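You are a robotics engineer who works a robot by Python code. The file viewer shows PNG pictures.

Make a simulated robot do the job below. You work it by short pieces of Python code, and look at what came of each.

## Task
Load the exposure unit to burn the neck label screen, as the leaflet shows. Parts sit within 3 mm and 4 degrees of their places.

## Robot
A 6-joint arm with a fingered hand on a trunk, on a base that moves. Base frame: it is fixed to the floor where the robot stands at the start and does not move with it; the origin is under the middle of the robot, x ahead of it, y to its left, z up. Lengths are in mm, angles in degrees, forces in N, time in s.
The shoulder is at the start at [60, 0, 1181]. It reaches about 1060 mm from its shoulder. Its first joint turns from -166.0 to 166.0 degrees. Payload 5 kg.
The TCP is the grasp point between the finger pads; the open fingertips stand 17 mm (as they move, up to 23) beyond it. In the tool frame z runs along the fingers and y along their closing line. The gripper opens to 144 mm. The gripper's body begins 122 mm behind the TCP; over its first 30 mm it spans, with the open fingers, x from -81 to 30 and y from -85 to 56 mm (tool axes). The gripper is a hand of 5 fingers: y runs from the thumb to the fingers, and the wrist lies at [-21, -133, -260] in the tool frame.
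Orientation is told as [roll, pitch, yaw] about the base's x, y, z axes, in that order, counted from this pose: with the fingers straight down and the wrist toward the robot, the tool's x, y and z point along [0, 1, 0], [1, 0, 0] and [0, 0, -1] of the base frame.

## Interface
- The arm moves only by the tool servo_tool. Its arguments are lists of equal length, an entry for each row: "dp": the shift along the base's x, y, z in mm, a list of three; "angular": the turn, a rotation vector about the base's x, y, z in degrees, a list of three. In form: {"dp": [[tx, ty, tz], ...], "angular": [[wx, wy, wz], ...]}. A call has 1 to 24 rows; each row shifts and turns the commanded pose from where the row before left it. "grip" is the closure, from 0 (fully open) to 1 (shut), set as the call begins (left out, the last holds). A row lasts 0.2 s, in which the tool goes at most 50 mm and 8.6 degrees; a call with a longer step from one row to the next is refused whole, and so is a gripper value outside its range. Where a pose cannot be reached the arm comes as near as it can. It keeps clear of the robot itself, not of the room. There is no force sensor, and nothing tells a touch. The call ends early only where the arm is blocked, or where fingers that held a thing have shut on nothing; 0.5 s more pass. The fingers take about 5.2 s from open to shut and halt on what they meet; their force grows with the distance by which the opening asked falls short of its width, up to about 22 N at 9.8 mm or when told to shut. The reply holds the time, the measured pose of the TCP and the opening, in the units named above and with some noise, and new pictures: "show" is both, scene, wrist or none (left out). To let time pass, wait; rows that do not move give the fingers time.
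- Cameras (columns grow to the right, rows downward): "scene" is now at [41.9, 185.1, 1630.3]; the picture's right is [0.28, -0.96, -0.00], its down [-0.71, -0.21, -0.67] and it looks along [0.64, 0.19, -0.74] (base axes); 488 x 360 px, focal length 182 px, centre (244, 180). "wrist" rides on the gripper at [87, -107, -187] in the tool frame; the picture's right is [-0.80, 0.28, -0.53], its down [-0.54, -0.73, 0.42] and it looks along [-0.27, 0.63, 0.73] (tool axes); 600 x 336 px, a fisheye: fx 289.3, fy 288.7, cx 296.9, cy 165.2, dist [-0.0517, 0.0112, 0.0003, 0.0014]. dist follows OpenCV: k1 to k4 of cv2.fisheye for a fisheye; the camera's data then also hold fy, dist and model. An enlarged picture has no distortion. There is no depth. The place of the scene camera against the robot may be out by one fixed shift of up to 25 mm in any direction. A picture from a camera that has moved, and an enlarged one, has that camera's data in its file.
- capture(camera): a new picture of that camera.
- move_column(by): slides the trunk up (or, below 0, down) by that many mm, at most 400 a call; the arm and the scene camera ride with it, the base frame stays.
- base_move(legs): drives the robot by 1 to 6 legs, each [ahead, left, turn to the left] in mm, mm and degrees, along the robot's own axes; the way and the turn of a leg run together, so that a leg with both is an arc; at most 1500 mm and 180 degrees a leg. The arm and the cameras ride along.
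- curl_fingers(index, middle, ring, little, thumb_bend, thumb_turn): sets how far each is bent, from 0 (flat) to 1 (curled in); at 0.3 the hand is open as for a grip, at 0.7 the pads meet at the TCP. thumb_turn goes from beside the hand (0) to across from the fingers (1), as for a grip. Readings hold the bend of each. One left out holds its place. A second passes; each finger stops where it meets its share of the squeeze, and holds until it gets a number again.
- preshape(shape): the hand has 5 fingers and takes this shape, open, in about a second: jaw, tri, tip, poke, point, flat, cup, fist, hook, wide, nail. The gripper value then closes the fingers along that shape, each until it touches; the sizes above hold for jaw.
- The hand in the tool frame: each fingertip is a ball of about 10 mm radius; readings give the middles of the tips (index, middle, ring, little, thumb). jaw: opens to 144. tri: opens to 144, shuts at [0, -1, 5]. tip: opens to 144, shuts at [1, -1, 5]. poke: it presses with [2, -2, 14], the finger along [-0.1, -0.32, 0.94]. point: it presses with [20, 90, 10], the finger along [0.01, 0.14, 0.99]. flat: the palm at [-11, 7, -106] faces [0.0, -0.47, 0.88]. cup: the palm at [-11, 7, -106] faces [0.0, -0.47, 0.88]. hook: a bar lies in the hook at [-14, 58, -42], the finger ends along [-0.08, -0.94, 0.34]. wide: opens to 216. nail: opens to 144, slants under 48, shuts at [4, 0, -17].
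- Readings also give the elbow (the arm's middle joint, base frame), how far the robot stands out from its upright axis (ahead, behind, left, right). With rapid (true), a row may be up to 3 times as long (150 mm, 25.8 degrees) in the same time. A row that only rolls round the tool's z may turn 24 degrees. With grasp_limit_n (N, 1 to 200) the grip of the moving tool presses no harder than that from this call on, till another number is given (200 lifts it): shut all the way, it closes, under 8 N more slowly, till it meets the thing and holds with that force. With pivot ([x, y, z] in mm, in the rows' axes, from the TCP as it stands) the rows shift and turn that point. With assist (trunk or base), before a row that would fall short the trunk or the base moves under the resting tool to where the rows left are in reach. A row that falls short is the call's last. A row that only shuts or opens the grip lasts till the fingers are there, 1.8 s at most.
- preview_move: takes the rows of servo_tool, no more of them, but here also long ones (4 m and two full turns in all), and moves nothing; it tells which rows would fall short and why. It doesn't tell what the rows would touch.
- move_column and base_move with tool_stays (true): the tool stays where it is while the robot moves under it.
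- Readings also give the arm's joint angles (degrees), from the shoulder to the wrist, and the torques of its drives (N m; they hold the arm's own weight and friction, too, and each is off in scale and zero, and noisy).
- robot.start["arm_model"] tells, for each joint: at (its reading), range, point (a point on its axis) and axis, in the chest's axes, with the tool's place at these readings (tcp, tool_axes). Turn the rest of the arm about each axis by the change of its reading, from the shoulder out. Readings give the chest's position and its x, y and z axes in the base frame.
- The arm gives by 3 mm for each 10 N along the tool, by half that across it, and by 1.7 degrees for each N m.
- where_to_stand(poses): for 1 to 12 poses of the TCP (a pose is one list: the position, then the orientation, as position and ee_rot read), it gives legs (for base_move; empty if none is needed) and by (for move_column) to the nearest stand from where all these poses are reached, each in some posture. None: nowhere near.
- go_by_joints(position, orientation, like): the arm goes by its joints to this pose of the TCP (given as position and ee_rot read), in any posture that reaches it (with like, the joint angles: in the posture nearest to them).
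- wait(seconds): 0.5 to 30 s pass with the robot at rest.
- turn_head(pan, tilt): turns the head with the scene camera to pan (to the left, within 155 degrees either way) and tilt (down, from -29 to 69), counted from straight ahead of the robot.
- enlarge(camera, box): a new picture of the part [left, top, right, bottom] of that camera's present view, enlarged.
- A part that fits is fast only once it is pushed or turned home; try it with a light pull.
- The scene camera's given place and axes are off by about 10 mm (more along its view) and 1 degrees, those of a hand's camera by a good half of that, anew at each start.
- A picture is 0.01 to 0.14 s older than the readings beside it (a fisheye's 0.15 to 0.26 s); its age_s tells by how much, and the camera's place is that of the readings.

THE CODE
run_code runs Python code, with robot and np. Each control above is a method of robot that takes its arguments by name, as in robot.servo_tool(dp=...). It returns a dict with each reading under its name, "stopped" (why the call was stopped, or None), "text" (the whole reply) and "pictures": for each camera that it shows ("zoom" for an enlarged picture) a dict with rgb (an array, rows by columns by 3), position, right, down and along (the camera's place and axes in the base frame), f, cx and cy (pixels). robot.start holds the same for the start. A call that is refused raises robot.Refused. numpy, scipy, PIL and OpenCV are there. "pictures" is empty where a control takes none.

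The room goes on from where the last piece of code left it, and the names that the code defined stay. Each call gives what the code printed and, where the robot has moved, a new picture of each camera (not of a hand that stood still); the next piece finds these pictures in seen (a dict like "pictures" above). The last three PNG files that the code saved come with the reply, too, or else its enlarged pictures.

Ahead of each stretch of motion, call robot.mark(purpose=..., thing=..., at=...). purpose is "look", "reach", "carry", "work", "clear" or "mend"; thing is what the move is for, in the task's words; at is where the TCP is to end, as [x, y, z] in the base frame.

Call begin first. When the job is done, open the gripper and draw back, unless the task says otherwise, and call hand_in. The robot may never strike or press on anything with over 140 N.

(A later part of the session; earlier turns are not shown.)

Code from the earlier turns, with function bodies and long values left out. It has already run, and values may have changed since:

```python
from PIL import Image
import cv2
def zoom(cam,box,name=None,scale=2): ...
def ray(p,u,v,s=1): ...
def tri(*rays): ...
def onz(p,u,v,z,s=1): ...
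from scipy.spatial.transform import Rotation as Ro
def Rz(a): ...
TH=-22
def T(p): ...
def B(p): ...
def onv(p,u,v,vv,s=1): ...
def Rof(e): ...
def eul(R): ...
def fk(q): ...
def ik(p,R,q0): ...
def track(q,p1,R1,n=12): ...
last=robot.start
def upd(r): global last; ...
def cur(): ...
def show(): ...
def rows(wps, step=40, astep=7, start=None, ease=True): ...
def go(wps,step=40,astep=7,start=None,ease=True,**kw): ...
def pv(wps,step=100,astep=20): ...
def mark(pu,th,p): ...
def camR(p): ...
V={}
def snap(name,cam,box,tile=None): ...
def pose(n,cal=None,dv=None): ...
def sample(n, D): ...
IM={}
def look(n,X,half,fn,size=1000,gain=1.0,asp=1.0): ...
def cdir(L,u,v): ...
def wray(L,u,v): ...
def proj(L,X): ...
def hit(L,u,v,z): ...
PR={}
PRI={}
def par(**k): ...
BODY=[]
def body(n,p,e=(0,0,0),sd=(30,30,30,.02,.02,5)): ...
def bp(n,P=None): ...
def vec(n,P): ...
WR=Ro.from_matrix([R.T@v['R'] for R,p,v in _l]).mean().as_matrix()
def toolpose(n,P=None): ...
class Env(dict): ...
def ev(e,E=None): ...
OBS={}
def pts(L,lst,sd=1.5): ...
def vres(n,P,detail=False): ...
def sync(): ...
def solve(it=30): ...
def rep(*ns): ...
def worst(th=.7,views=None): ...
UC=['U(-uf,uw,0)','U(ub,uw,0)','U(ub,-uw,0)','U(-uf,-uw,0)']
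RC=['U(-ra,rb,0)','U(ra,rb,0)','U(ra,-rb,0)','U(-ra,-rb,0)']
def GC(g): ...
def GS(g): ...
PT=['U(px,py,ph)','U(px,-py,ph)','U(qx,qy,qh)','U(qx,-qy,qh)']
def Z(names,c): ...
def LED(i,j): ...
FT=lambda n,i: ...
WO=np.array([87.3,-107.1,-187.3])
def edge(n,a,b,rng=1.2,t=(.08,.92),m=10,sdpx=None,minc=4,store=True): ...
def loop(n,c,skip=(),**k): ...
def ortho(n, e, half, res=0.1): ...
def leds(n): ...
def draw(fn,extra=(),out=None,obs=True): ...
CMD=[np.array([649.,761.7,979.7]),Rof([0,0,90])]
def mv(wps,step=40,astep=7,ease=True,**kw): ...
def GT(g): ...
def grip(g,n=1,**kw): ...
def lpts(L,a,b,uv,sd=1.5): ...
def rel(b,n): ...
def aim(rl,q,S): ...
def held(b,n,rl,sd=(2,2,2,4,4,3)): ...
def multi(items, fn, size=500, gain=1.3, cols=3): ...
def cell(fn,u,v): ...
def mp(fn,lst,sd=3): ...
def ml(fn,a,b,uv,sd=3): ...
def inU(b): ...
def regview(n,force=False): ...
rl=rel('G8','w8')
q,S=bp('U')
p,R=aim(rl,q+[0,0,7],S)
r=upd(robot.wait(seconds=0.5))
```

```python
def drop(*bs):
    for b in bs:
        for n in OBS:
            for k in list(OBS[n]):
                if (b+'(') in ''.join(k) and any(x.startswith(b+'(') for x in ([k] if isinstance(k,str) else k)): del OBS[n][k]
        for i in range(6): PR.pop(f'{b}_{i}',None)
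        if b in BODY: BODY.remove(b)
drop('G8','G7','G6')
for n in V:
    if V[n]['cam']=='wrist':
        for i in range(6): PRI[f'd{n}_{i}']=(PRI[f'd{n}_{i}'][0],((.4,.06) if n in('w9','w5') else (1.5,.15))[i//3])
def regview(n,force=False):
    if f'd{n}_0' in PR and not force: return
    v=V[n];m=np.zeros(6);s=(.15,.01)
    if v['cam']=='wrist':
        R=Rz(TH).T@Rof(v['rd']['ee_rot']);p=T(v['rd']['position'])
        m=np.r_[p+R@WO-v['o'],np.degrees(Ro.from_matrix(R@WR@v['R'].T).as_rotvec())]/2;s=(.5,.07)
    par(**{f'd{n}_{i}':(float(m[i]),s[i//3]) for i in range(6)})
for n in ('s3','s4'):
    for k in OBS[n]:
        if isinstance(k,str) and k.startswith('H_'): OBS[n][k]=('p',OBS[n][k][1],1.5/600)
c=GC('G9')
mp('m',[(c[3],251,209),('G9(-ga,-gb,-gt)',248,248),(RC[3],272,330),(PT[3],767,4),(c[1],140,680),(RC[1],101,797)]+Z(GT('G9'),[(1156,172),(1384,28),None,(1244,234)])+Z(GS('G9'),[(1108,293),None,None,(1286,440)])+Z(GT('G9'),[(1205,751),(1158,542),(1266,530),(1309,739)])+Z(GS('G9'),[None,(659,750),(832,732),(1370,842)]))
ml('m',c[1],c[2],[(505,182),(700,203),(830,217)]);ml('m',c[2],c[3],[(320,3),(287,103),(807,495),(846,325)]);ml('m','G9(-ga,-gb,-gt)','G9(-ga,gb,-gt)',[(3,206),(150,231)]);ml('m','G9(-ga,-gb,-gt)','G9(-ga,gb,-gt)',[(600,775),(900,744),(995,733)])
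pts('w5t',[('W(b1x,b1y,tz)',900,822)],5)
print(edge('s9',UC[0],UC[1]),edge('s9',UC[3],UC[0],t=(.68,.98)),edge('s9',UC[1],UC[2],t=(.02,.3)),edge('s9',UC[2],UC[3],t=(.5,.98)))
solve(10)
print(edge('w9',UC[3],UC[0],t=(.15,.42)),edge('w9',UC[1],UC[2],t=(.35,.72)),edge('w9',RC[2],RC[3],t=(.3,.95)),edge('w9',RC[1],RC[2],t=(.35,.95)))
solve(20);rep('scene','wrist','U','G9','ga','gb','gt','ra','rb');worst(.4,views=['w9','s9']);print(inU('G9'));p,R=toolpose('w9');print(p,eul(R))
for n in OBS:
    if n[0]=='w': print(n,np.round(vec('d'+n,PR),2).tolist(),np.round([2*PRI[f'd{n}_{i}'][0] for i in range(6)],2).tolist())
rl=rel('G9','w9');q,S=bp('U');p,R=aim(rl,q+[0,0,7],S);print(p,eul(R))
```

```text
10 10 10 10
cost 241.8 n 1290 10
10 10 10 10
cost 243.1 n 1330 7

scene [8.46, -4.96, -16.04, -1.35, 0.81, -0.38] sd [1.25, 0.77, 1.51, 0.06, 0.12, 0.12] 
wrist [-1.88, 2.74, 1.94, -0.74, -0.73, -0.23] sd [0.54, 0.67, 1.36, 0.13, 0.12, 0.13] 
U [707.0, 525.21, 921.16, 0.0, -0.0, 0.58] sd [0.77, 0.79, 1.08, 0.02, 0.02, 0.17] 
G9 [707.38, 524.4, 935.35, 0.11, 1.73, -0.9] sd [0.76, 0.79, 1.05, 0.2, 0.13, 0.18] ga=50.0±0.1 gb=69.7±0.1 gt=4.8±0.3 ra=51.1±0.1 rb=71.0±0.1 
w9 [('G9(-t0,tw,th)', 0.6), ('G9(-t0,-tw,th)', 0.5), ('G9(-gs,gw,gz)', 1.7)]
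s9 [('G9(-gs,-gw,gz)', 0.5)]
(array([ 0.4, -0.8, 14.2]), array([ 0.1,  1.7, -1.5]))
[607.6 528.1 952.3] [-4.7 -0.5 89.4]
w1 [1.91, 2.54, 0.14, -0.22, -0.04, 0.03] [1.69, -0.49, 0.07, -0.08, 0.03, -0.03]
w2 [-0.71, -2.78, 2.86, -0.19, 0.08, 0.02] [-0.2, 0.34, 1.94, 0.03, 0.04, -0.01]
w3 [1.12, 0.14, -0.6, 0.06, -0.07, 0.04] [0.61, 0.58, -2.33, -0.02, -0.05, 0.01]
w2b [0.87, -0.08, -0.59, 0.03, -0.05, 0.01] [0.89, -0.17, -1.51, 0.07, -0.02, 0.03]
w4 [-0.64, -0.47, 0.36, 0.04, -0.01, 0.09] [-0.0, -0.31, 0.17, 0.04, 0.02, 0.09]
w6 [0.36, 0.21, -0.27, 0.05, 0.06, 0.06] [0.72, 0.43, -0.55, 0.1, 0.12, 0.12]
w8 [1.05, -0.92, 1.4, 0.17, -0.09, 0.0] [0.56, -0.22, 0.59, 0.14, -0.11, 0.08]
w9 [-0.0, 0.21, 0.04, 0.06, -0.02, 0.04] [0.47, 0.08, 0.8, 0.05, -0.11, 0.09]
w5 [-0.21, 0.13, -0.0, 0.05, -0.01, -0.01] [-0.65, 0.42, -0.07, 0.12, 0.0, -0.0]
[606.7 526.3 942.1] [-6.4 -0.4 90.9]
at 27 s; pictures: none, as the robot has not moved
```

```python
def settle():
    upd(robot.wait(seconds=0.5));show()
def resync(n): CMD[0],CMD[1]=toolpose(n)
resync('w9');p,R=aim(rl,q+[0,0,6.5],S)
mv([(p,R)],step=4);settle()
snap('w10','wrist',[230,170,430,336]);snap('s10','scene',[235,160,345,260]);regview('s10')
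held('G10','w10',rl)
def overlay(fn,polys,out='a'):
    M=IM[fn];s=M['size'];cols=M['cols'];sh=np.array(Image.open(fn+'.png'))
    for i,L in enumerate(M['Ls']):
        im=L['im'].copy()
        for c in polys:
            uv=proj(L,[ev(e) if isinstance(e,str) else e for e in c]);cv2.polylines(im,[np.round(uv*16).astype('i4')],True,(255,0,0) if str(c[0])[0]=='U' else (0,255,255),1,cv2.LINE_AA,4)
        sh[i//cols*s:(i//cols+1)*s,i%cols*s:(i%cols+1)*s]=im
    Image.fromarray(sh).save(out+'.png')
g='G10';multi([('w10',g+'(-ga,-gb,-3)',20),('w10',g+'(ga,-gb+10,-3)',20),('w10',g+'(-108,0,10)',22),('s10',g+'(ga,gb-8,-3)',20),('s10',g+'(-ga,0,-3)',35),('s10',g+'(-108,0,10)',25)],'m')
overlay('m',[GC(g),GT(g),GS(g),RC]);print(inU(g))
```

```text
T pos [603.8 523.8 940.4] rot [-6.5 -0.3 91. ] w 6.6 q [3.2, -26.8, 0.0, 138.2, 16.3, 83.6, -134.8] tq [1.28, -9.59, 0.05, -19.12, 2.74, 1.38, 0.05]
  cmd [606.7 526.3 941.6] [-6.4 -0.4 90.9] tips [[13.2, 13.0, 4.8], [-12.1, 12.2, 4.6], [-35.2, -6.3, -93.0], [-51.8, -8.1, -99.9], [1.4, -15.1, 4.0]]
T pos [603.8 525.2 939.7] rot [-6.8 -0.4 91.1] w 6.6 q [3.4, -26.9, 0.0, 138.4, 16.5, 83.4, -135.3] tq [1.14, -9.76, -0.07, -18.8, 2.6, 1.13, 0.04]
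w10 6 pos [ 495.8  414.4 1116. ] sd [0. 0. 0.]
s10 4 pos [ 307.  590. 1430.] sd [0. 0. 0.]
(array([-3.3, -1.7,  5.8]), array([-0. , -0.3,  0. ]))
at 29 s; pictures: scene, wrist, m.png, a.png
```

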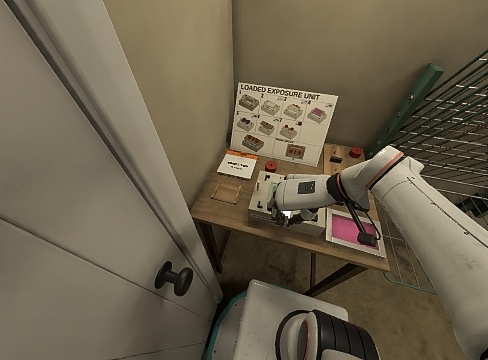

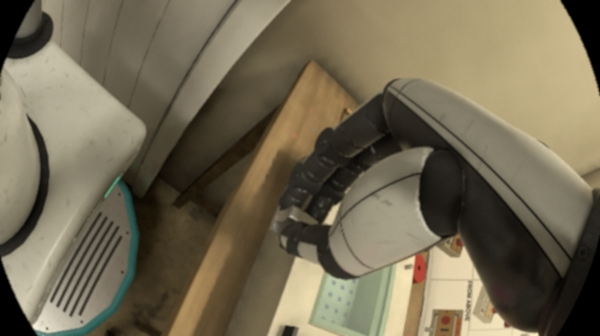

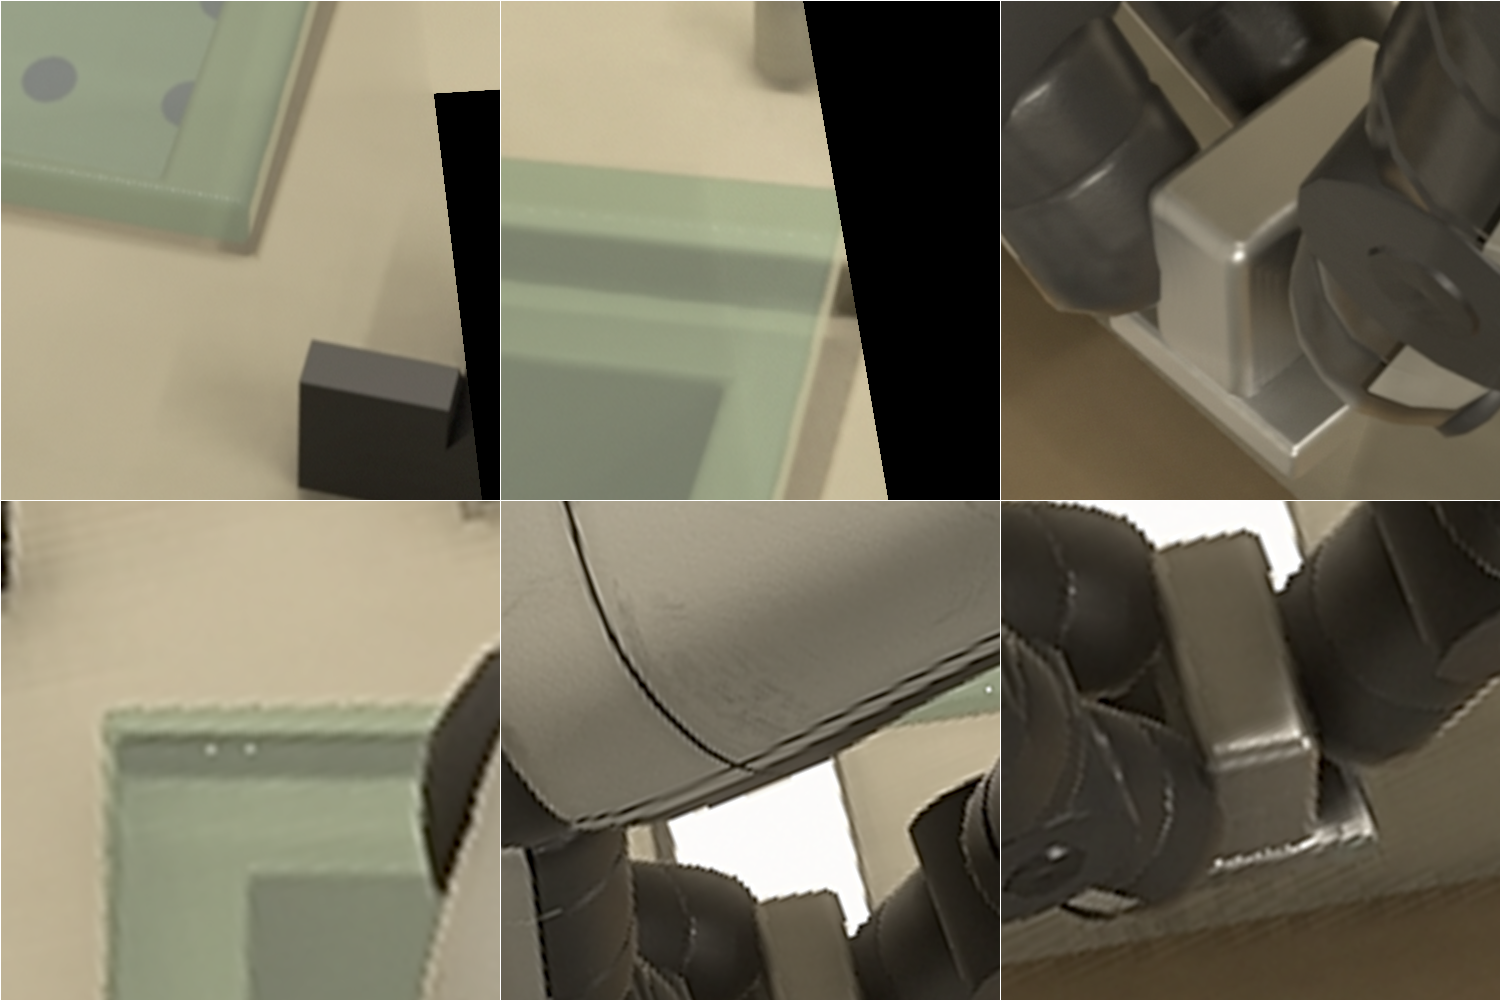

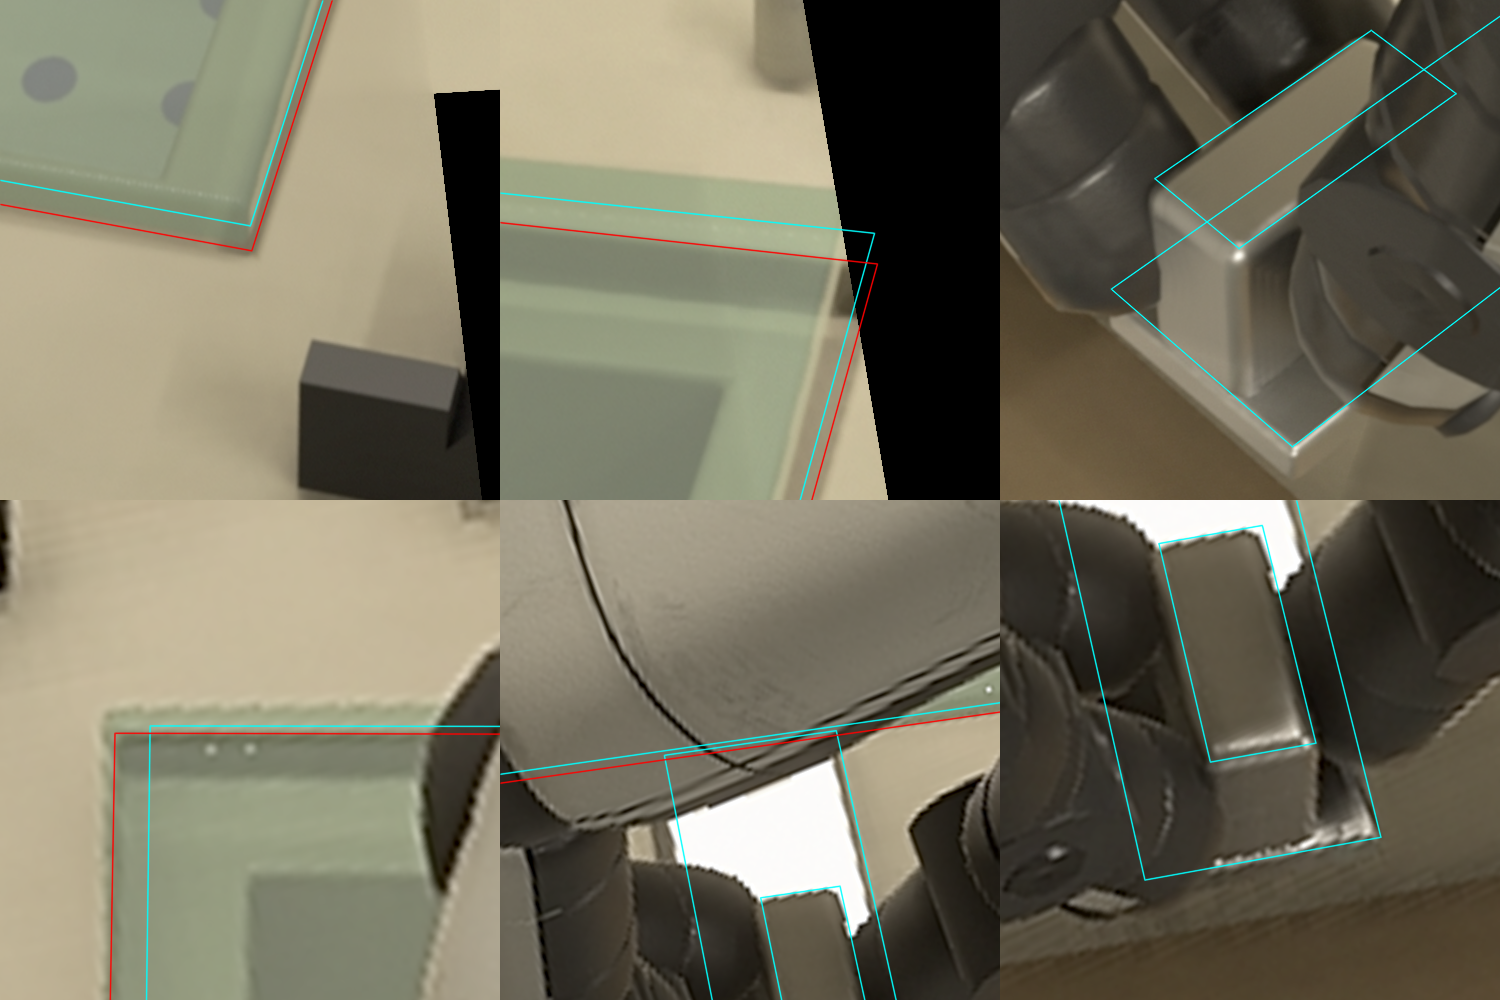

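```python
c=GC(g)
mp('m',[(c[3],250,201),(g+'(-ga,-gb,-gt)',248,241),(RC[3],255,254),(c[1],103,708),(RC[1],116,733)]+Z(GT(g),[(1148,192),(1366,36),None,(1239,255)])+Z(GS(g),[None,None,None,(1295,452)])+Z(GT(g),[(1208,760),(1154,548),(1257,527),(1315,744)])+Z(GS(g),[None,None,None,(1376,833)]))
ml('m',c[1],c[2],[(505,156),(700,176),(830,189)]);ml('m',c[2],c[3],[(311,3),(281,103),(776,495),(838,232)]);ml('m',g+'(-ga,-gb,-gt)',g+'(-ga,gb,-gt)',[(3,201),(150,225)]);ml('m',g+'(-ga,-gb,-gt)',g+'(-ga,gb,-gt)',[(905,723),(995,710)])
def uedges(n):
    if n[0]=='s': return edge(n,UC[0],UC[1]),edge(n,UC[3],UC[0],t=(.68,.98)),edge(n,UC[1],UC[2],t=(.02,.3)),edge(n,UC[2],UC[3],t=(.5,.98))
print(uedges('s10'));n='w10';print(edge(n,UC[3],UC[0],t=(.15,.42)),edge(n,UC[1],UC[2],t=(.35,.72)),edge(n,RC[2],RC[3],t=(.3,.95),rng=.6),edge(n,RC[1],RC[2],t=(.35,.95)))
solve(20);worst(.4,views=['w10','s10']);print(inU(g));p,R=toolpose('w10');print(p,eul(R),np.round(vec('dw10',PR),2).tolist())
rl=rel(g,'w10');q,S=bp('U');p,R=aim(rl,q+[0,0,5],S);print(p,eul(R));print([ev(e)-q for e in c])
```

```text
(10, 10, 10, 9)
10 10 9 10
cost 272.4 n 1461 13
w10 []
s10 []
(array([-2.2,  0.5,  7. ]), array([-0.1, -1.6,  1.2]))
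[604.  524.5 939.9] [-6.8 -0.3 91. ] [1.27, 0.22, -1.02, 0.05, -0.01, 0.12]
[606.6 526.2 940.7] [-5.2 -0.4 89.8]
[array([-54.2,  68.8,   5.5]), array([45.7, 71.7,  8.2]), array([ 49.8, -67.8,   8.4]), array([-50.1, -70.8,   5.7])]
at 29 s; pictures: none, as the robot has not moved
```

```python
resync('w10');p1,R=aim(rl,q+[0.2,0,5],S);p2,_=aim(rl,q+[0.2,0,0],S)
mv([(p1,R),(p2,R)],step=2.5,astep=1.5);settle()
def gcheck(k):
    w,s,g=f'w{k}',f's{k}',f'G{k}'
    snap(w,'wrist',[230,170,430,336]);snap(s,'scene',[235,160,345,260]);regview(s);held(g,w,rl)
    multi([(w,'U(-ga,-gb,0)',20),(w,'U(ga,-gb+10,0)',20),(w,'U(-95,-5,5)',30),(s,'U(ga,gb-8,0)',20),(s,'U(-ga,0,0)',35),(s,'U(-100,0,10)',25)],'m')
    return w,s,g
w,s,g=gcheck(11);print(inU(g))
```

```text
T pos [607.3 525.7 935. ] rot [-5.2 -0.4 90. ] w 6.9 q [3.1, -25.4, 0.0, 137.8, 16.7, 82.9, -133.6] tq [1.11, -9.44, -0.61, -17.78, 2.63, 1.48, 0.03]
  cmd [606.8 526.2 935.7] [-5.2 -0.4 89.8] tips [[12.0, 13.6, 5.6], [-12.1, 12.2, 4.6], [-35.2, -6.3, -93.0], [-51.8, -8.1, -99.9], [1.4, -15.1, 4.0]]
T pos [607.2 525.6 934.9] rot [-5.2 -0.3 90.1] w 6.6 q [3.1, -25.4, 0.0, 137.8, 16.6, 83.0, -133.6] tq [0.63, -8.39, -0.08, -18.04, 2.55, 1.5, 0.06]
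w11 6 pos [ 501.5  417.  1114.4] sd [0. 0. 0.]
s11 4 pos [ 307.2  589.9 1430. ] sd [0. 0. 0.]
(array([ 0. , -0.6,  0. ]), array([-0.1, -0. ,  0.2]))
at 31 s; pictures: scene, wrist, m.png
```

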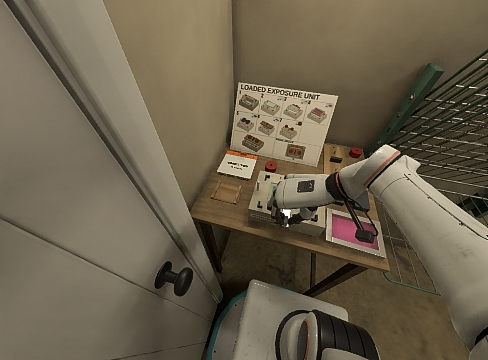

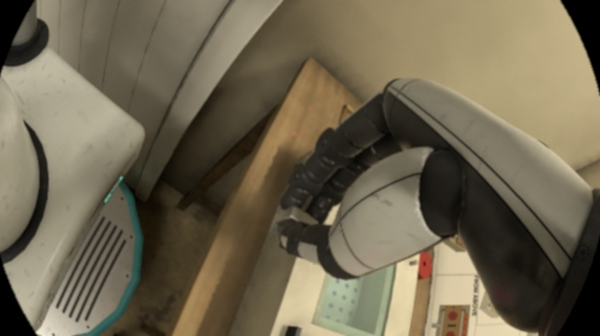

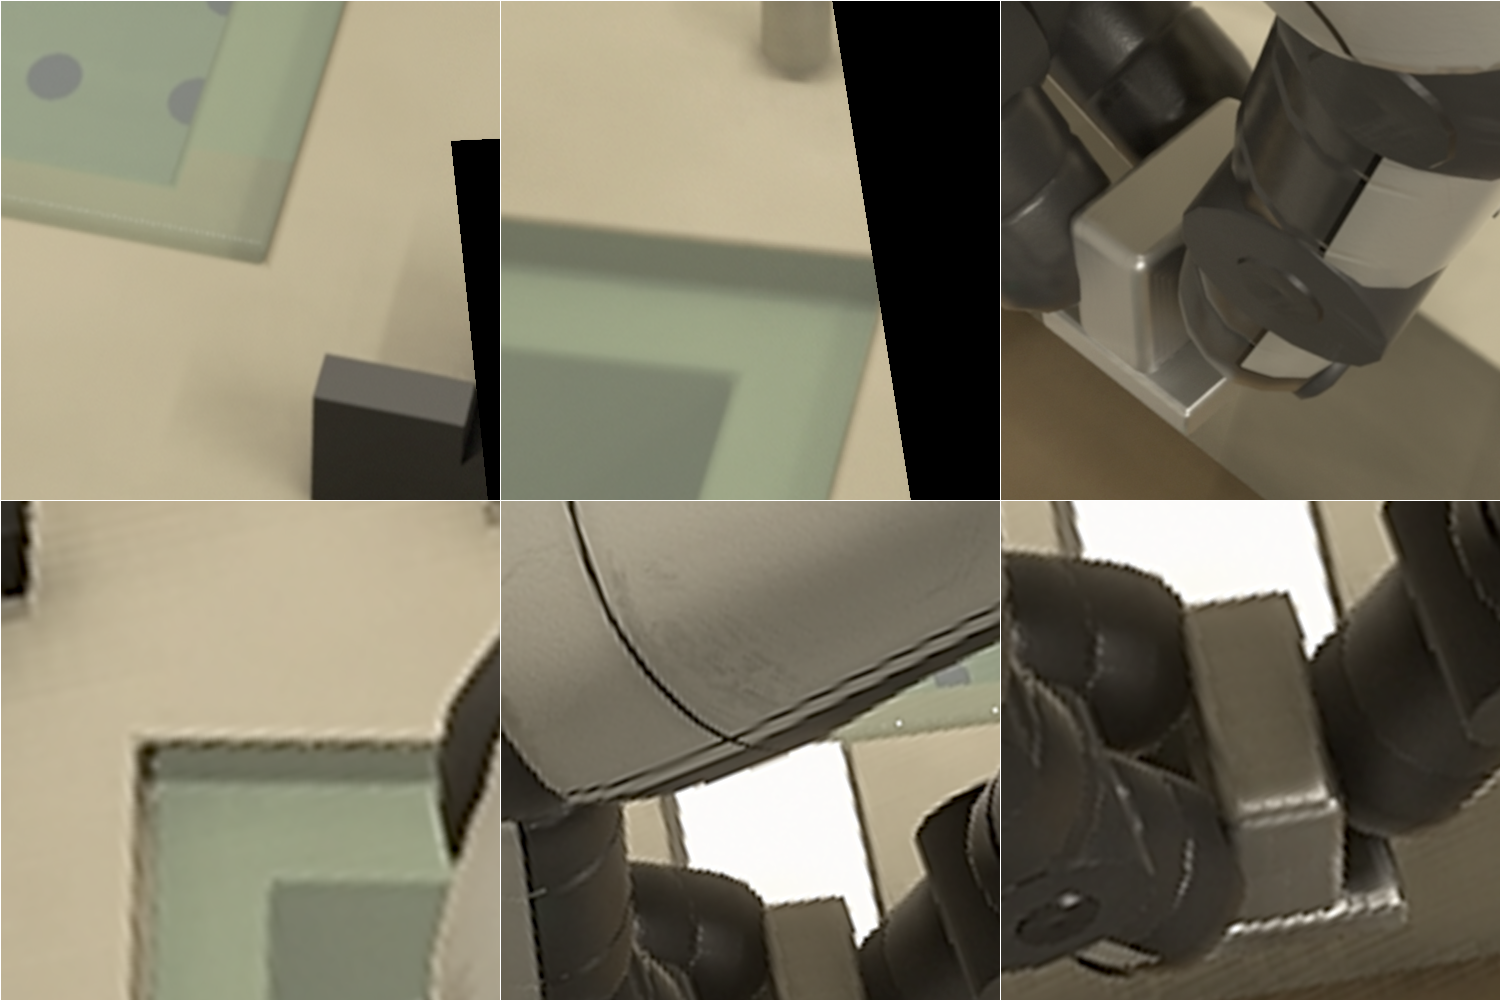

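```python
snap('s12','scene',[195,70,350,200]);regview('s12')
multi([('s1',[900,765,870],110),('s12',[900,765,870],110),('w2b',[920,770,870],80),('w7',[920,770,870],100)],'m',size=750,gain=1.1,cols=2)
look('s12',[1040,620,1000],280,'s12l');look('s1',[1040,620,1000],280,'s1l');
```

```text
s12 6 pos [ 307.2  589.9 1430. ] sd [0. 0. 0.]
at 31 s; pictures: m.png, s12l.png, s1l.png
```

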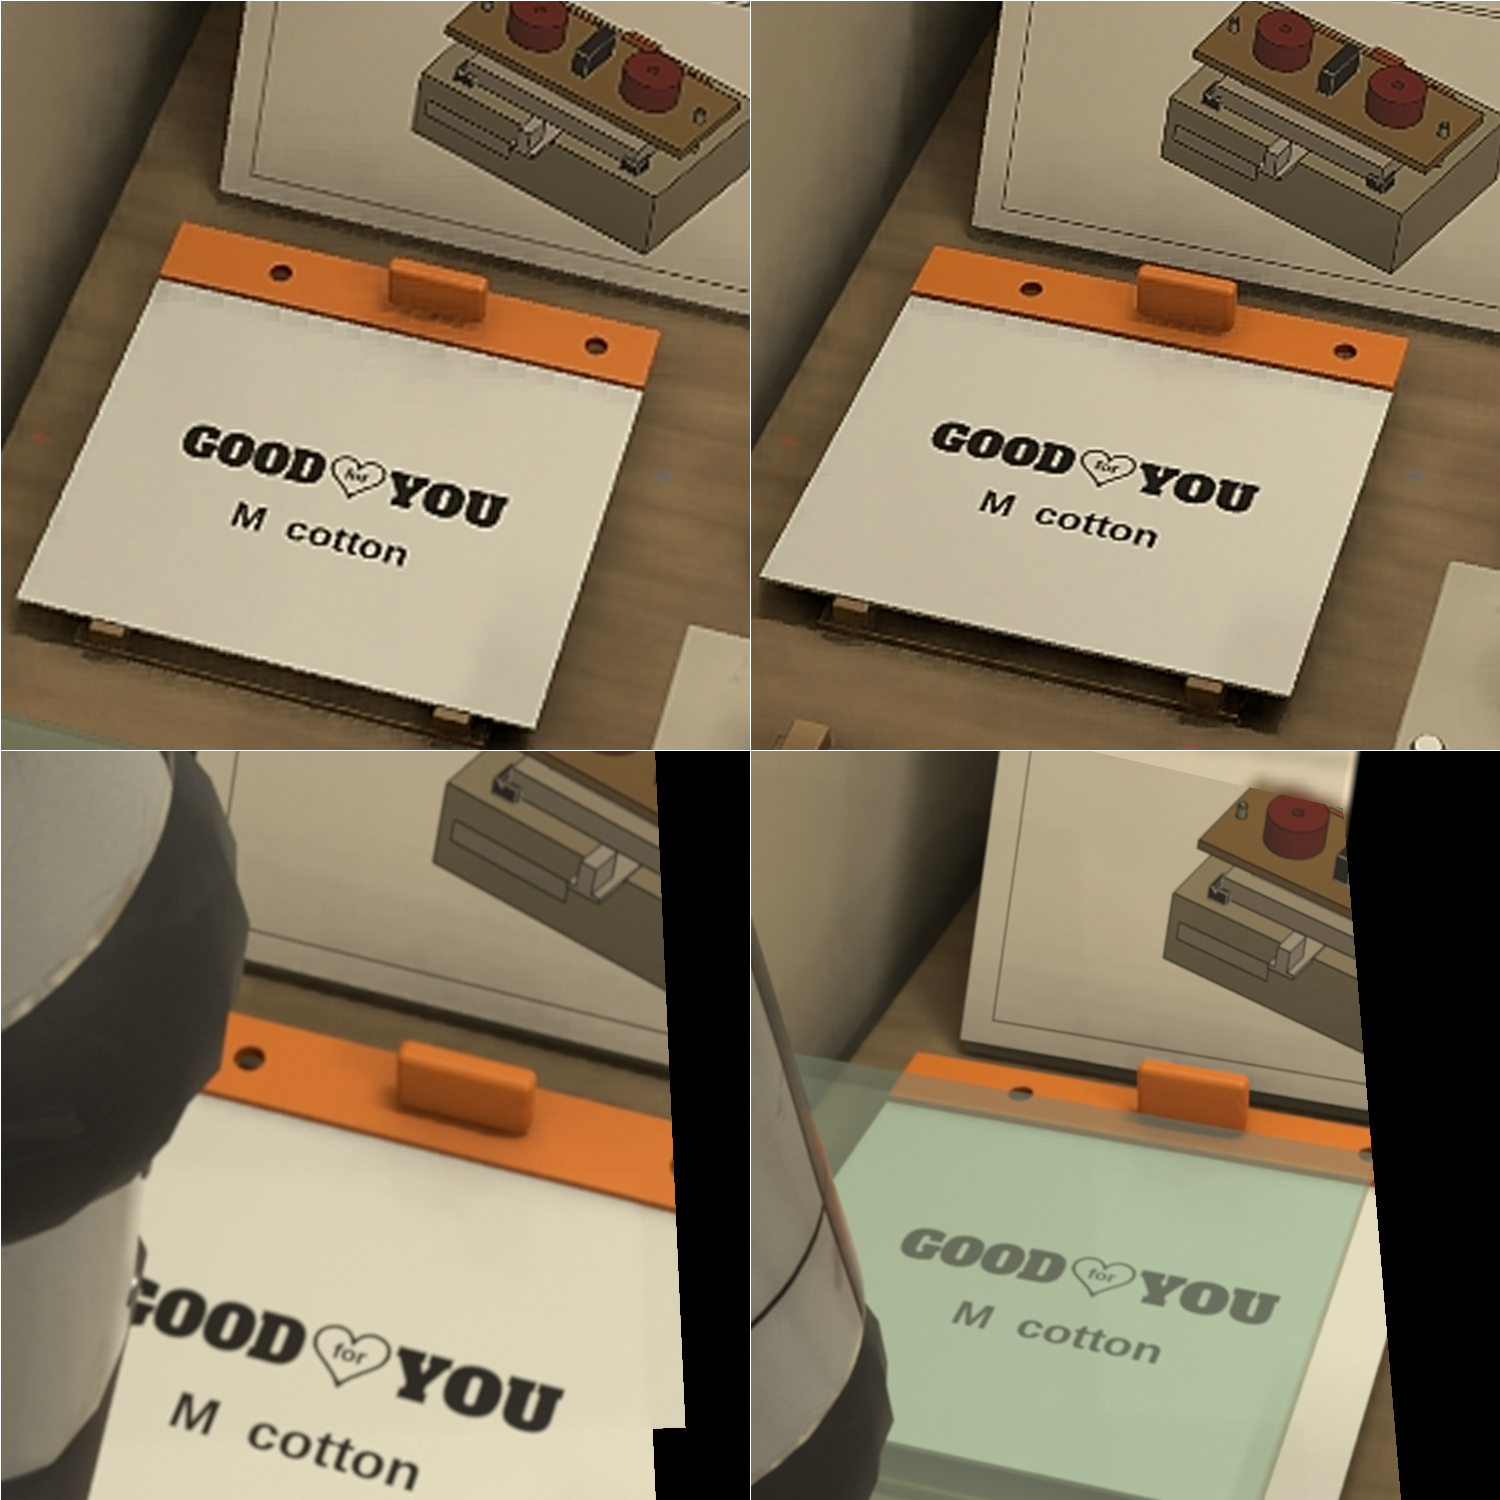

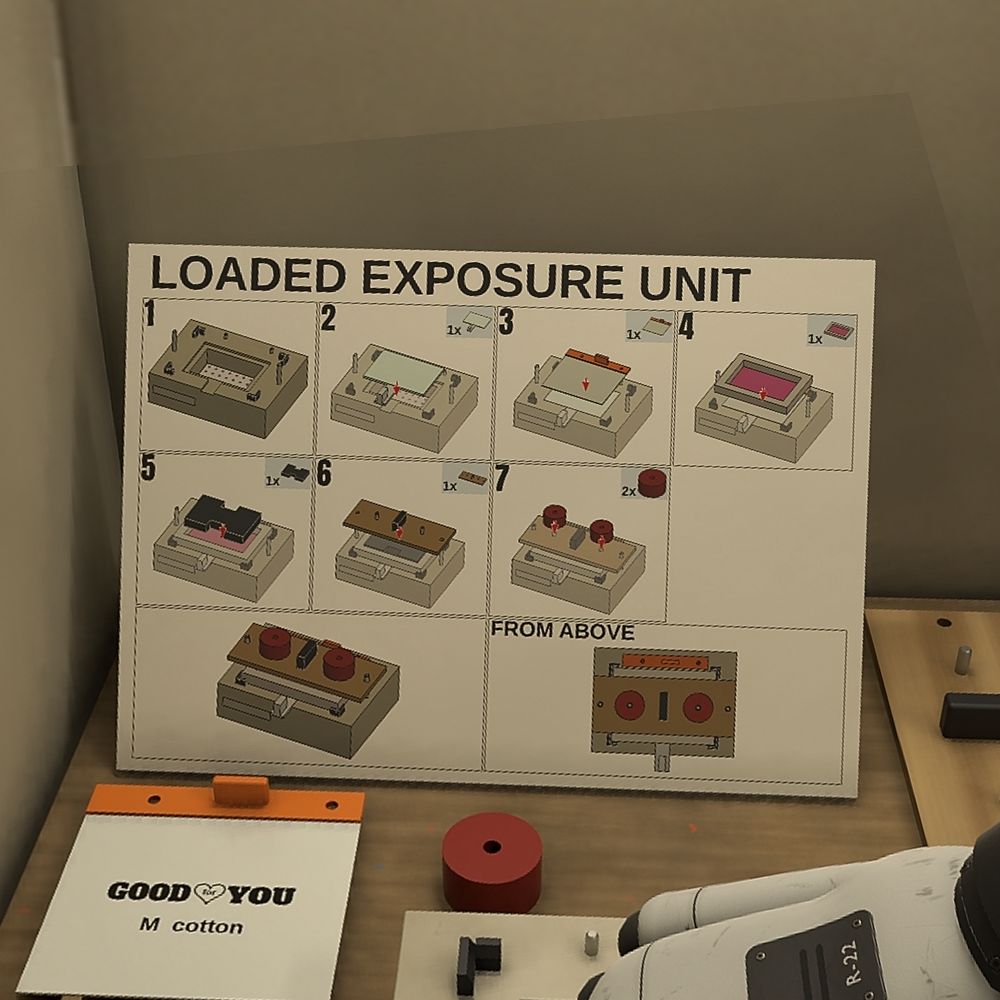

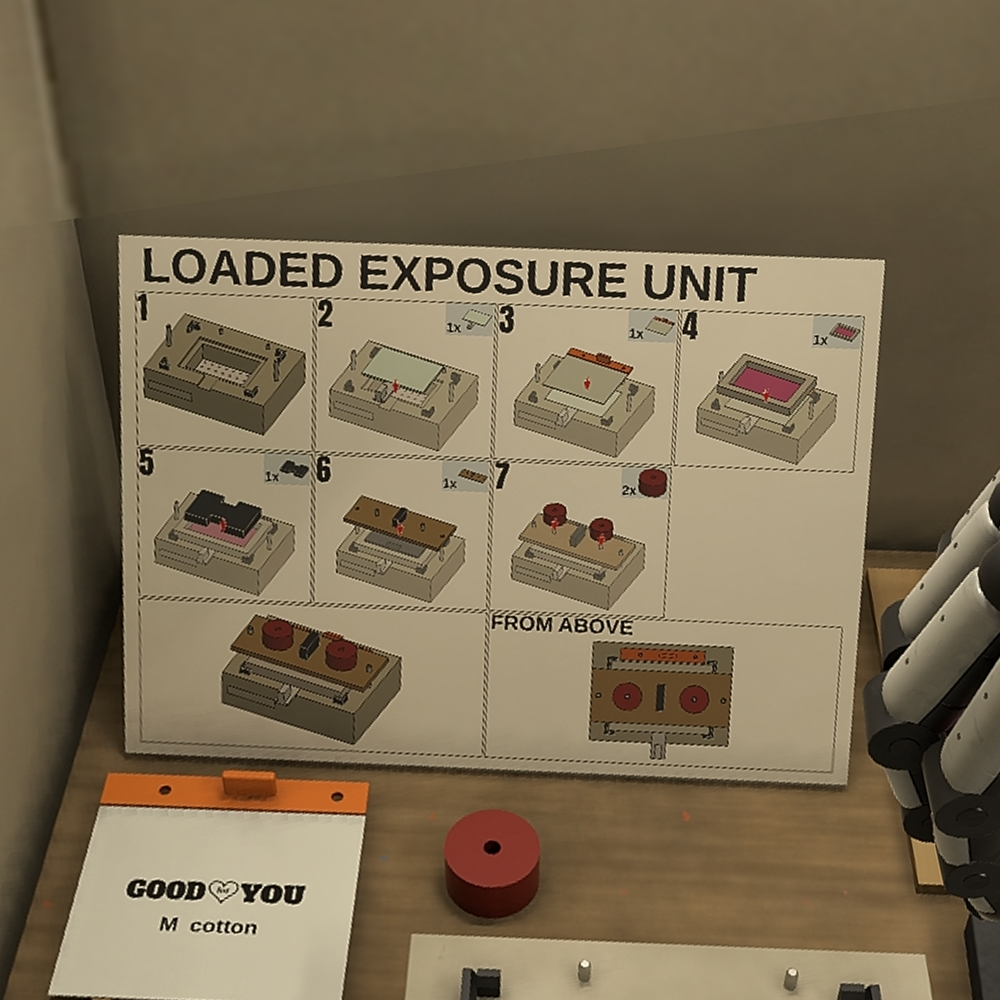

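```python
body('F',[930,762,866]);par(f0=11,f1=11,fw=75,fd=(2,1),fl=135,fy1=40,fy2=58,ft=3,fv=15,fh=14,fx=(0,1))
def FS(f): return [f'{f}(-f0,fw,0)',f'{f}(f1,fw,0)',f'{f}(f1,-fw,0)',f'{f}(-f0,-fw,0)']
def FP(f): return [f'{f}(-fl,fw,-fd)',f'{f}(-f0,fw,-fd)',f'{f}(-f0,-fw,-fd)',f'{f}(-fl,-fw,-fd)']
def FTb(f): return [f'{f}(fx-ft,fv,fh)',f'{f}(fx+ft,fv,fh)',f'{f}(fx+ft,-fv,fh)',f'{f}(fx-ft,-fv,fh)']
def FH(f): return [f'{f}(0,fy1,0)',f'{f}(0,-fy2,0)']
FB=['F(fx-ft,fv,0)','F(fx-ft,-fv,0)']
mp('m',Z(FS('F'),[(158,275),(184,221),(662,330),(644,387)])+Z(FP('F'),[(16,597),None,None,(536,729)])+Z(FH('F'),[(281,272),(596,346)])
 +Z(FS('F'),[(910,291),(935,245),(1410,338),(1394,388)])+Z(FP('F'),[(760,575),None,None,(1292,697)])+Z(FH('F'),[(1031,288),(1345,351)])+Z(FTb('F'),[(1136,274),(1142,263),(1239,283),(1235,294)])+Z(FB,[(1136,310),(1233,330)]),1.5)
mp('m',Z(FH('F'),[(249,1058)])+Z(FTb('F'),[(397,1057),(405,1039),(538,1070),(531,1088)])+Z(FB,[(398,1105),(528,1136)])+Z(FS('F'),[(890,1097),(917,1051)])+Z(FH('F'),[(1020,1093)])+Z(FTb('F'),[(1137,1069),(1142,1059),(1251,1077),(1247,1087)]),2)
par(l0=970,l1=1100,lz=1100,lz0=(853,3),lv0=850,lv1=400,l0b=970,l1b=1100,lv0b=850,lv1b=400,w1x=890,w1y=625,wh=880)
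LC=['W(l0,lv0,lz0)','W(l1,lv0b,lz)','W(l1b,lv1b,lz)','W(l0b,lv1,lz0)']
pts('s12l',Z(LC,[(116,767),(129,244),(876,261),(857,798)])+[('W(w1x,w1y,wh)',492,846)]);pts('s1l',Z(LC,[(125,751),(118,235),(885,261),(846,785)]))
pts('s1u',[('W(w1x,w1y,wh)',304.5,201)],1);pts('s3u',[('W(w1x,w1y,wh)',223,270)],1);pts('s8t',[('W(w1x,w1y,wh)',153.5,133)],1);pts('w8t',[('W(w1x,w1y,wh)',497,180)],1)
solve(15)
for n in('s1','s12'): print(loop(n,FP('F'),skip=(1,)),loop(n,FS('F'),skip=(3,)))
solve(15);rep('U','F',*'f0 f1 fw fd fl fy1 fy2 ft fv fh fx l0 l0b l1 l1b lz0 lz lv0 lv1 w1x w1y wh tz qx qy qy2 qh'.split());worst(.8,views=['s1','s12','w2b','w7'])
```

```text
cost 564.1 n 1608 15
[10, 10, 10] [10, 10, 10]
[10, 10, 10] [10, 9, 10]
cost 576.8 n 1727 8

U [706.5, 524.97, 921.3, 0.01, -0.0, 0.53] sd [0.66, 0.67, 0.89, 0.02, 0.02, 0.15] 
F [932.76, 764.53, 866.03, 0.0, -0.0, 0.56] sd [1.46, 1.08, 1.62, 0.02, 0.02, 0.17] f0=11.8±0.4 f1=10.9±0.4 fw=75.3±0.2 fd=1.5±0.6 fl=134.7±0.6 fy1=40.8±0.4 fy2=57.9±0.4 ft=2.8±0.2 fv=14.7±0.2 fh=14.4±0.4 fx=-0.0±0.5 l0=969.6±2.7 l0b=967.2±2.7 l1=1118.1±4.2 l1b=1115.8±4.2 lz0=854.5±2.5 lz=1116.0±2.4 lv0=837.6±1.6 lv1=415.4±1.5 w1x=891.9±1.2 w1y=616.1±1.0 wh=879.7±1.3 tz=851.6±1.0 qx=78.9±0.5 qy=39.8±0.3 qy2=57.9±0.2 qh=11.2±0.4 
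s1 [('G(-ga,gb,0)', 1.2), ('G(-ga,-gb,0)', 1.2), ('W(r3x,r3y,tz)', 1.0)]
s12 [('F(fx-ft,fv,fh)', 8.1), ('F(fx+ft,fv,fh)', 8.3), ('F(fx+ft,-fv,fh)', 9.1), ('F(fx-ft,-fv,fh)', 9.3), ('F(fx-ft,fv,0)', 8.1), ('F(fx-ft,-fv,0)', 9.1)]
w2b [('F(0,fy1,0)', 8.3), ('F(fx-ft,fv,0)', 1.1)]
w7 [('F(f1,fw,0)', 1.0), ('F(fx-ft,fv,fh)', 7.4), ('F(fx+ft,fv,fh)', 7.2), ('F(fx+ft,-fv,fh)', 8.0), ('F(fx-ft,-fv,fh)', 8.3)]
at 31 s; pictures: none, as the robot has not moved
```

```python
par(fyo=-9)
for n in OBS:
    for k in list(OBS[n]):
        if isinstance(k,str) and 'fv,' in k: OBS[n][k.replace(',fv,',',fyo+fv,').replace(',-fv,',',fyo-fv,')]=OBS[n].pop(k)
def FTb(f): return [f'{f}(fx-ft,fyo+fv,fh)',f'{f}(fx+ft,fyo+fv,fh)',f'{f}(fx+ft,fyo-fv,fh)',f'{f}(fx-ft,fyo-fv,fh)']
for i in range(6): PR[f'dw2b_{i}']=0.
solve(25);rep('U','F',*'f0 f1 fw fd fl fy1 fy2 ft fv fh fx fyo l0 l0b l1 l1b lz0 lz lv0 lv1 w1x w1y wh tz qx qy qy2 qh'.split());worst(.8,views=['s1','s12','w2b','w7'])
st=T(V['w5']['rd']['chest position']);print(st)
def plan(seq,q=None,dz=0):
    q=np.array(last['joint angles']) if q is None else q
    for n,p,e in seq:
        R=Rof(e) if np.ndim(e)==1 else e
        q,qs,E=track(q,Rz(.3).T@(np.array(p)-st-[0,0,dz]),Rz(.3).T@R);pp=fk(q)[2]+st+[0,0,dz];print(n,q,round(E,1),'minJ6',np.abs(qs[:,5]).min().round(),'wrist',pp[5],'elbow',pp[3],'cam',np.array(p)+R@WO)
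    return q
plan([('up',(610,525,1010),[0,0,90]),('mid',(800,650,1020),[0,-5,30]),('film',(932,755,882),[8,-15,0]),('put',(786,516,940),[8,-15,0])]);
plan([('film90',(932,755,882),[0,0,90]),('put90',(786,516,940),[0,0,90])]);
```

```text
cost 307.5 n 1727 9

U [706.5, 524.97, 921.14, 0.0, -0.0, 0.45] sd [0.66, 0.67, 0.89, 0.02, 0.02, 0.15] 
F [932.31, 764.19, 866.62, 0.0, -0.0, 0.5] sd [1.43, 1.08, 1.6, 0.02, 0.02, 0.17] f0=11.6±0.4 f1=11.0±0.3 fw=75.2±0.2 fd=1.7±0.6 fl=134.3±0.6 fy1=40.4±0.3 fy2=58.0±0.4 ft=2.6±0.2 fv=14.9±0.1 fh=15.8±0.5 fx=0.6±0.5 fyo=-8.9±0.2 l0=969.9±2.7 l0b=967.0±2.7 l1=1118.5±4.2 l1b=1115.8±4.2 lz0=854.4±2.5 lz=1115.9±2.4 lv0=837.3±1.6 lv1=415.1±1.5 w1x=892.2±1.2 w1y=615.9±1.0 wh=879.3±1.3 tz=851.3±1.0 qx=79.0±0.5 qy=39.8±0.3 qy2=58.0±0.2 qh=11.2±0.4 
s1 [('G(-ga,gb,0)', 1.2), ('G(ga,gb,0)', 0.9), ('G(-ga,-gb,0)', 1.2), ('G(-gs,gw,gz)', 0.9), ('W(r3x,r3y,tz)', 1.0)]
s12 [('F(fx-ft,fyo+fv,0)', 1.2)]
w2b []
w7 [('F(-f0,fw,0)', 0.9)]
[268.  404.1 980.7]
up [   2.8  -23.5    0.   126.     7.6   97.8 -129.4] 0.0 minJ6 84.0 wrist [ 631.2  389.8 1270.1] elbow [ 222.7  409.5 1320.9] cam [ 522.7  417.9 1197.3]
mid [-22.9 -10.7   0.  115.7  -1.7  38.9 -22. ] 0.0 minJ6 39.0 wrist [ 676.7  551.8 1267.5] elbow [ 302.2  393.8 1335.8] cam [ 649.8  664.1 1197.3]
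film [-35.3  18.5   0.  107.7 -84.8  25.5  98.4] 0.0 minJ6 19.0 wrist [ 738.8  695.3 1093.4] elbow [ 449.6  490.8 1304. ] cam [ 777.4  815.4 1045.2]
put [-11.3 -23.8   0.  143.4 -22.2   9.6  29.1] 0.0 minJ6 10.0 wrist [ 591.6  457.1 1151.4] elbow [ 222.9  383.5 1320.4] cam [ 631.4  576.4 1103.2]
film90 [ -18.8   40.3    0.    66.8   17.3   76.6 -107. ] 0.0 minJ6 69.0 wrist [ 954.4  618.1 1142.1] elbow [ 572.4  487.9 1225.6] cam [ 844.7  647.9 1069.3]
put90 [   2.9    8.     0.   105.3   13.5   87.  -131.8] 0.0 minJ6 76.0 wrist [ 807.1  379.8 1200.1] elbow [ 415.2  400.  1325.9] cam [ 698.7  408.9 1127.3]
at 31 s; pictures: none, as the robot has not moved
```

```python
drop('G9','G10','G11')
mark('clear','glass',[620,525,1015])
grip(0.78)
mv([([607,526,965],None),([625,530,1015],[-8,0,90.5])],step=25)
mark('reach','film',[932.9,755.5,912])
r=upd(robot.preshape(shape='tip'));print(r['fingertips'],r['width'])
mv([([760,650,1015],None),([900,750,965],None),([932.9,755.5,912],None)],step=42,grip=0.66);settle();print(last['fingertips'],last['stands out'])
snap('w13','wrist',[220,140,400,336]);snap('s13','scene',[195,130,275,200]);regview('w13');regview('s13')
def tipsdraw(fn,w,polys,idx=(0,4),out=None):
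    L=IM[fn];n=L['n'];im=L['im'].copy()
    for i in idx:
        X=ev(FT(w,i));uv=proj(L,X);rr=(11 if i==4 else 10)*L['f']/np.linalg.norm(X-pose(n)[0]);cv2.circle(im,tuple(np.round(uv).astype(int).tolist()),int(rr),(0,255,0),1)
    for c in polys: cv2.polylines(im,[np.round(16*proj(L,[ev(e) if isinstance(e,str) else e for e in c])).astype('i4')],True,(0,255,255),1,cv2.LINE_AA,4)
    Image.fromarray(im).save((out or fn)+'.png')
look('w13',[925,755,885],85,'w13t',gain=1.3);look('s13',[925,755,885],95,'s13t',gain=1.3)
for fn in('w13t','s13t'): tipsdraw(fn,'w13',[FS('F'),FTb('F')])
print([ev(FT('w13',i)) for i in(0,4)])
```

```text
T pos [607.2 524.3 936. ] rot [-5.5 -0.2 89.8] w 31.0 q [3.1, -25.5, 0.0, 138.0, 16.8, 82.6, -133.5] tq [0.89, -9.58, 0.11, -18.11, 2.81, 1.61, 0.15]
  tips [[11.8, 25.0, 6.2], [-12.2, 24.7, 5.6], [-34.9, -10.2, -80.2], [-51.3, -12.0, -89.2], [-0.5, -27.9, 4.1]] [0.61, 0.62, 0.96, 0.97, 0.61, 1.0]
T pos [ 624.7  528.3 1016.2] rot [-7.8 -0.1 90.1] w 31.0 q [2.2, -27.0, 0.0, 127.9, 11.5, 91.4, -130.3] tq [1.38, -8.78, 0.03, -19.13, 2.91, 1.45, 0.07]
  cmd [ 625.  530. 1015.] [-8.   0.  90.5] tips [[11.8, 25.0, 6.2], [-12.2, 24.7, 5.6], [-35.4, -10.1, -78.9], [-51.7, -12.3, -88.2], [-0.5, -27.9, 4.1]]
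[[0.6, 81.1, 3.6], [-13.3, -4.3, -60.5], [-35.4, -10.1, -78.9], [-51.7, -12.3, -88.2], [0.0, -79.8, 4.1]] 137.0
T pos [933.8 755.4 912.2] rot [-7.5  0.  90.1] w 49.7 q [-19.9, 33.3, 0.0, 73.4, 19.5, 68.9, -107.8] tq [0.33, -43.8, 0.13, -19.64, 2.74, 0.18, 0.16]
  cmd [932.9 755.5 912. ] [-8.   0.  90.5] tips [[0.5, 34.3, 5.4], [-11.7, -5.0, -66.8], [-35.4, -10.1, -78.9], [-51.7, -12.3, -88.2], [-0.5, -36.3, 4.2]]
T pos [933.6 756.5 910.5] rot [-7.7 -0.2 90.2] w 49.7 q [-19.9, 33.3, 0.0, 73.5, 19.7, 68.6, -107.9] tq [1.22, -45.94, -0.05, -19.31, 2.73, 0.09, -0.02]
[[0.5, 34.3, 5.4], [-11.7, -5.0, -66.8], [-35.4, -10.1, -78.9], [-51.7, -12.3, -88.2], [-0.5, -36.3, 4.2]] [741.0, 319.0, 420.0, 319.0]
w13 4 pos [ 822.4  649.1 1085.5] sd [0. 0. 0.]
s13 2 pos [ 309.1  590.8 1429.8] sd [0. 0. 0.]
[array([933.9, 790.9, 905.8]), array([935. , 720.3, 907. ])]
at 38 s; pictures: scene, wrist, w13t.png, s13t.png
```

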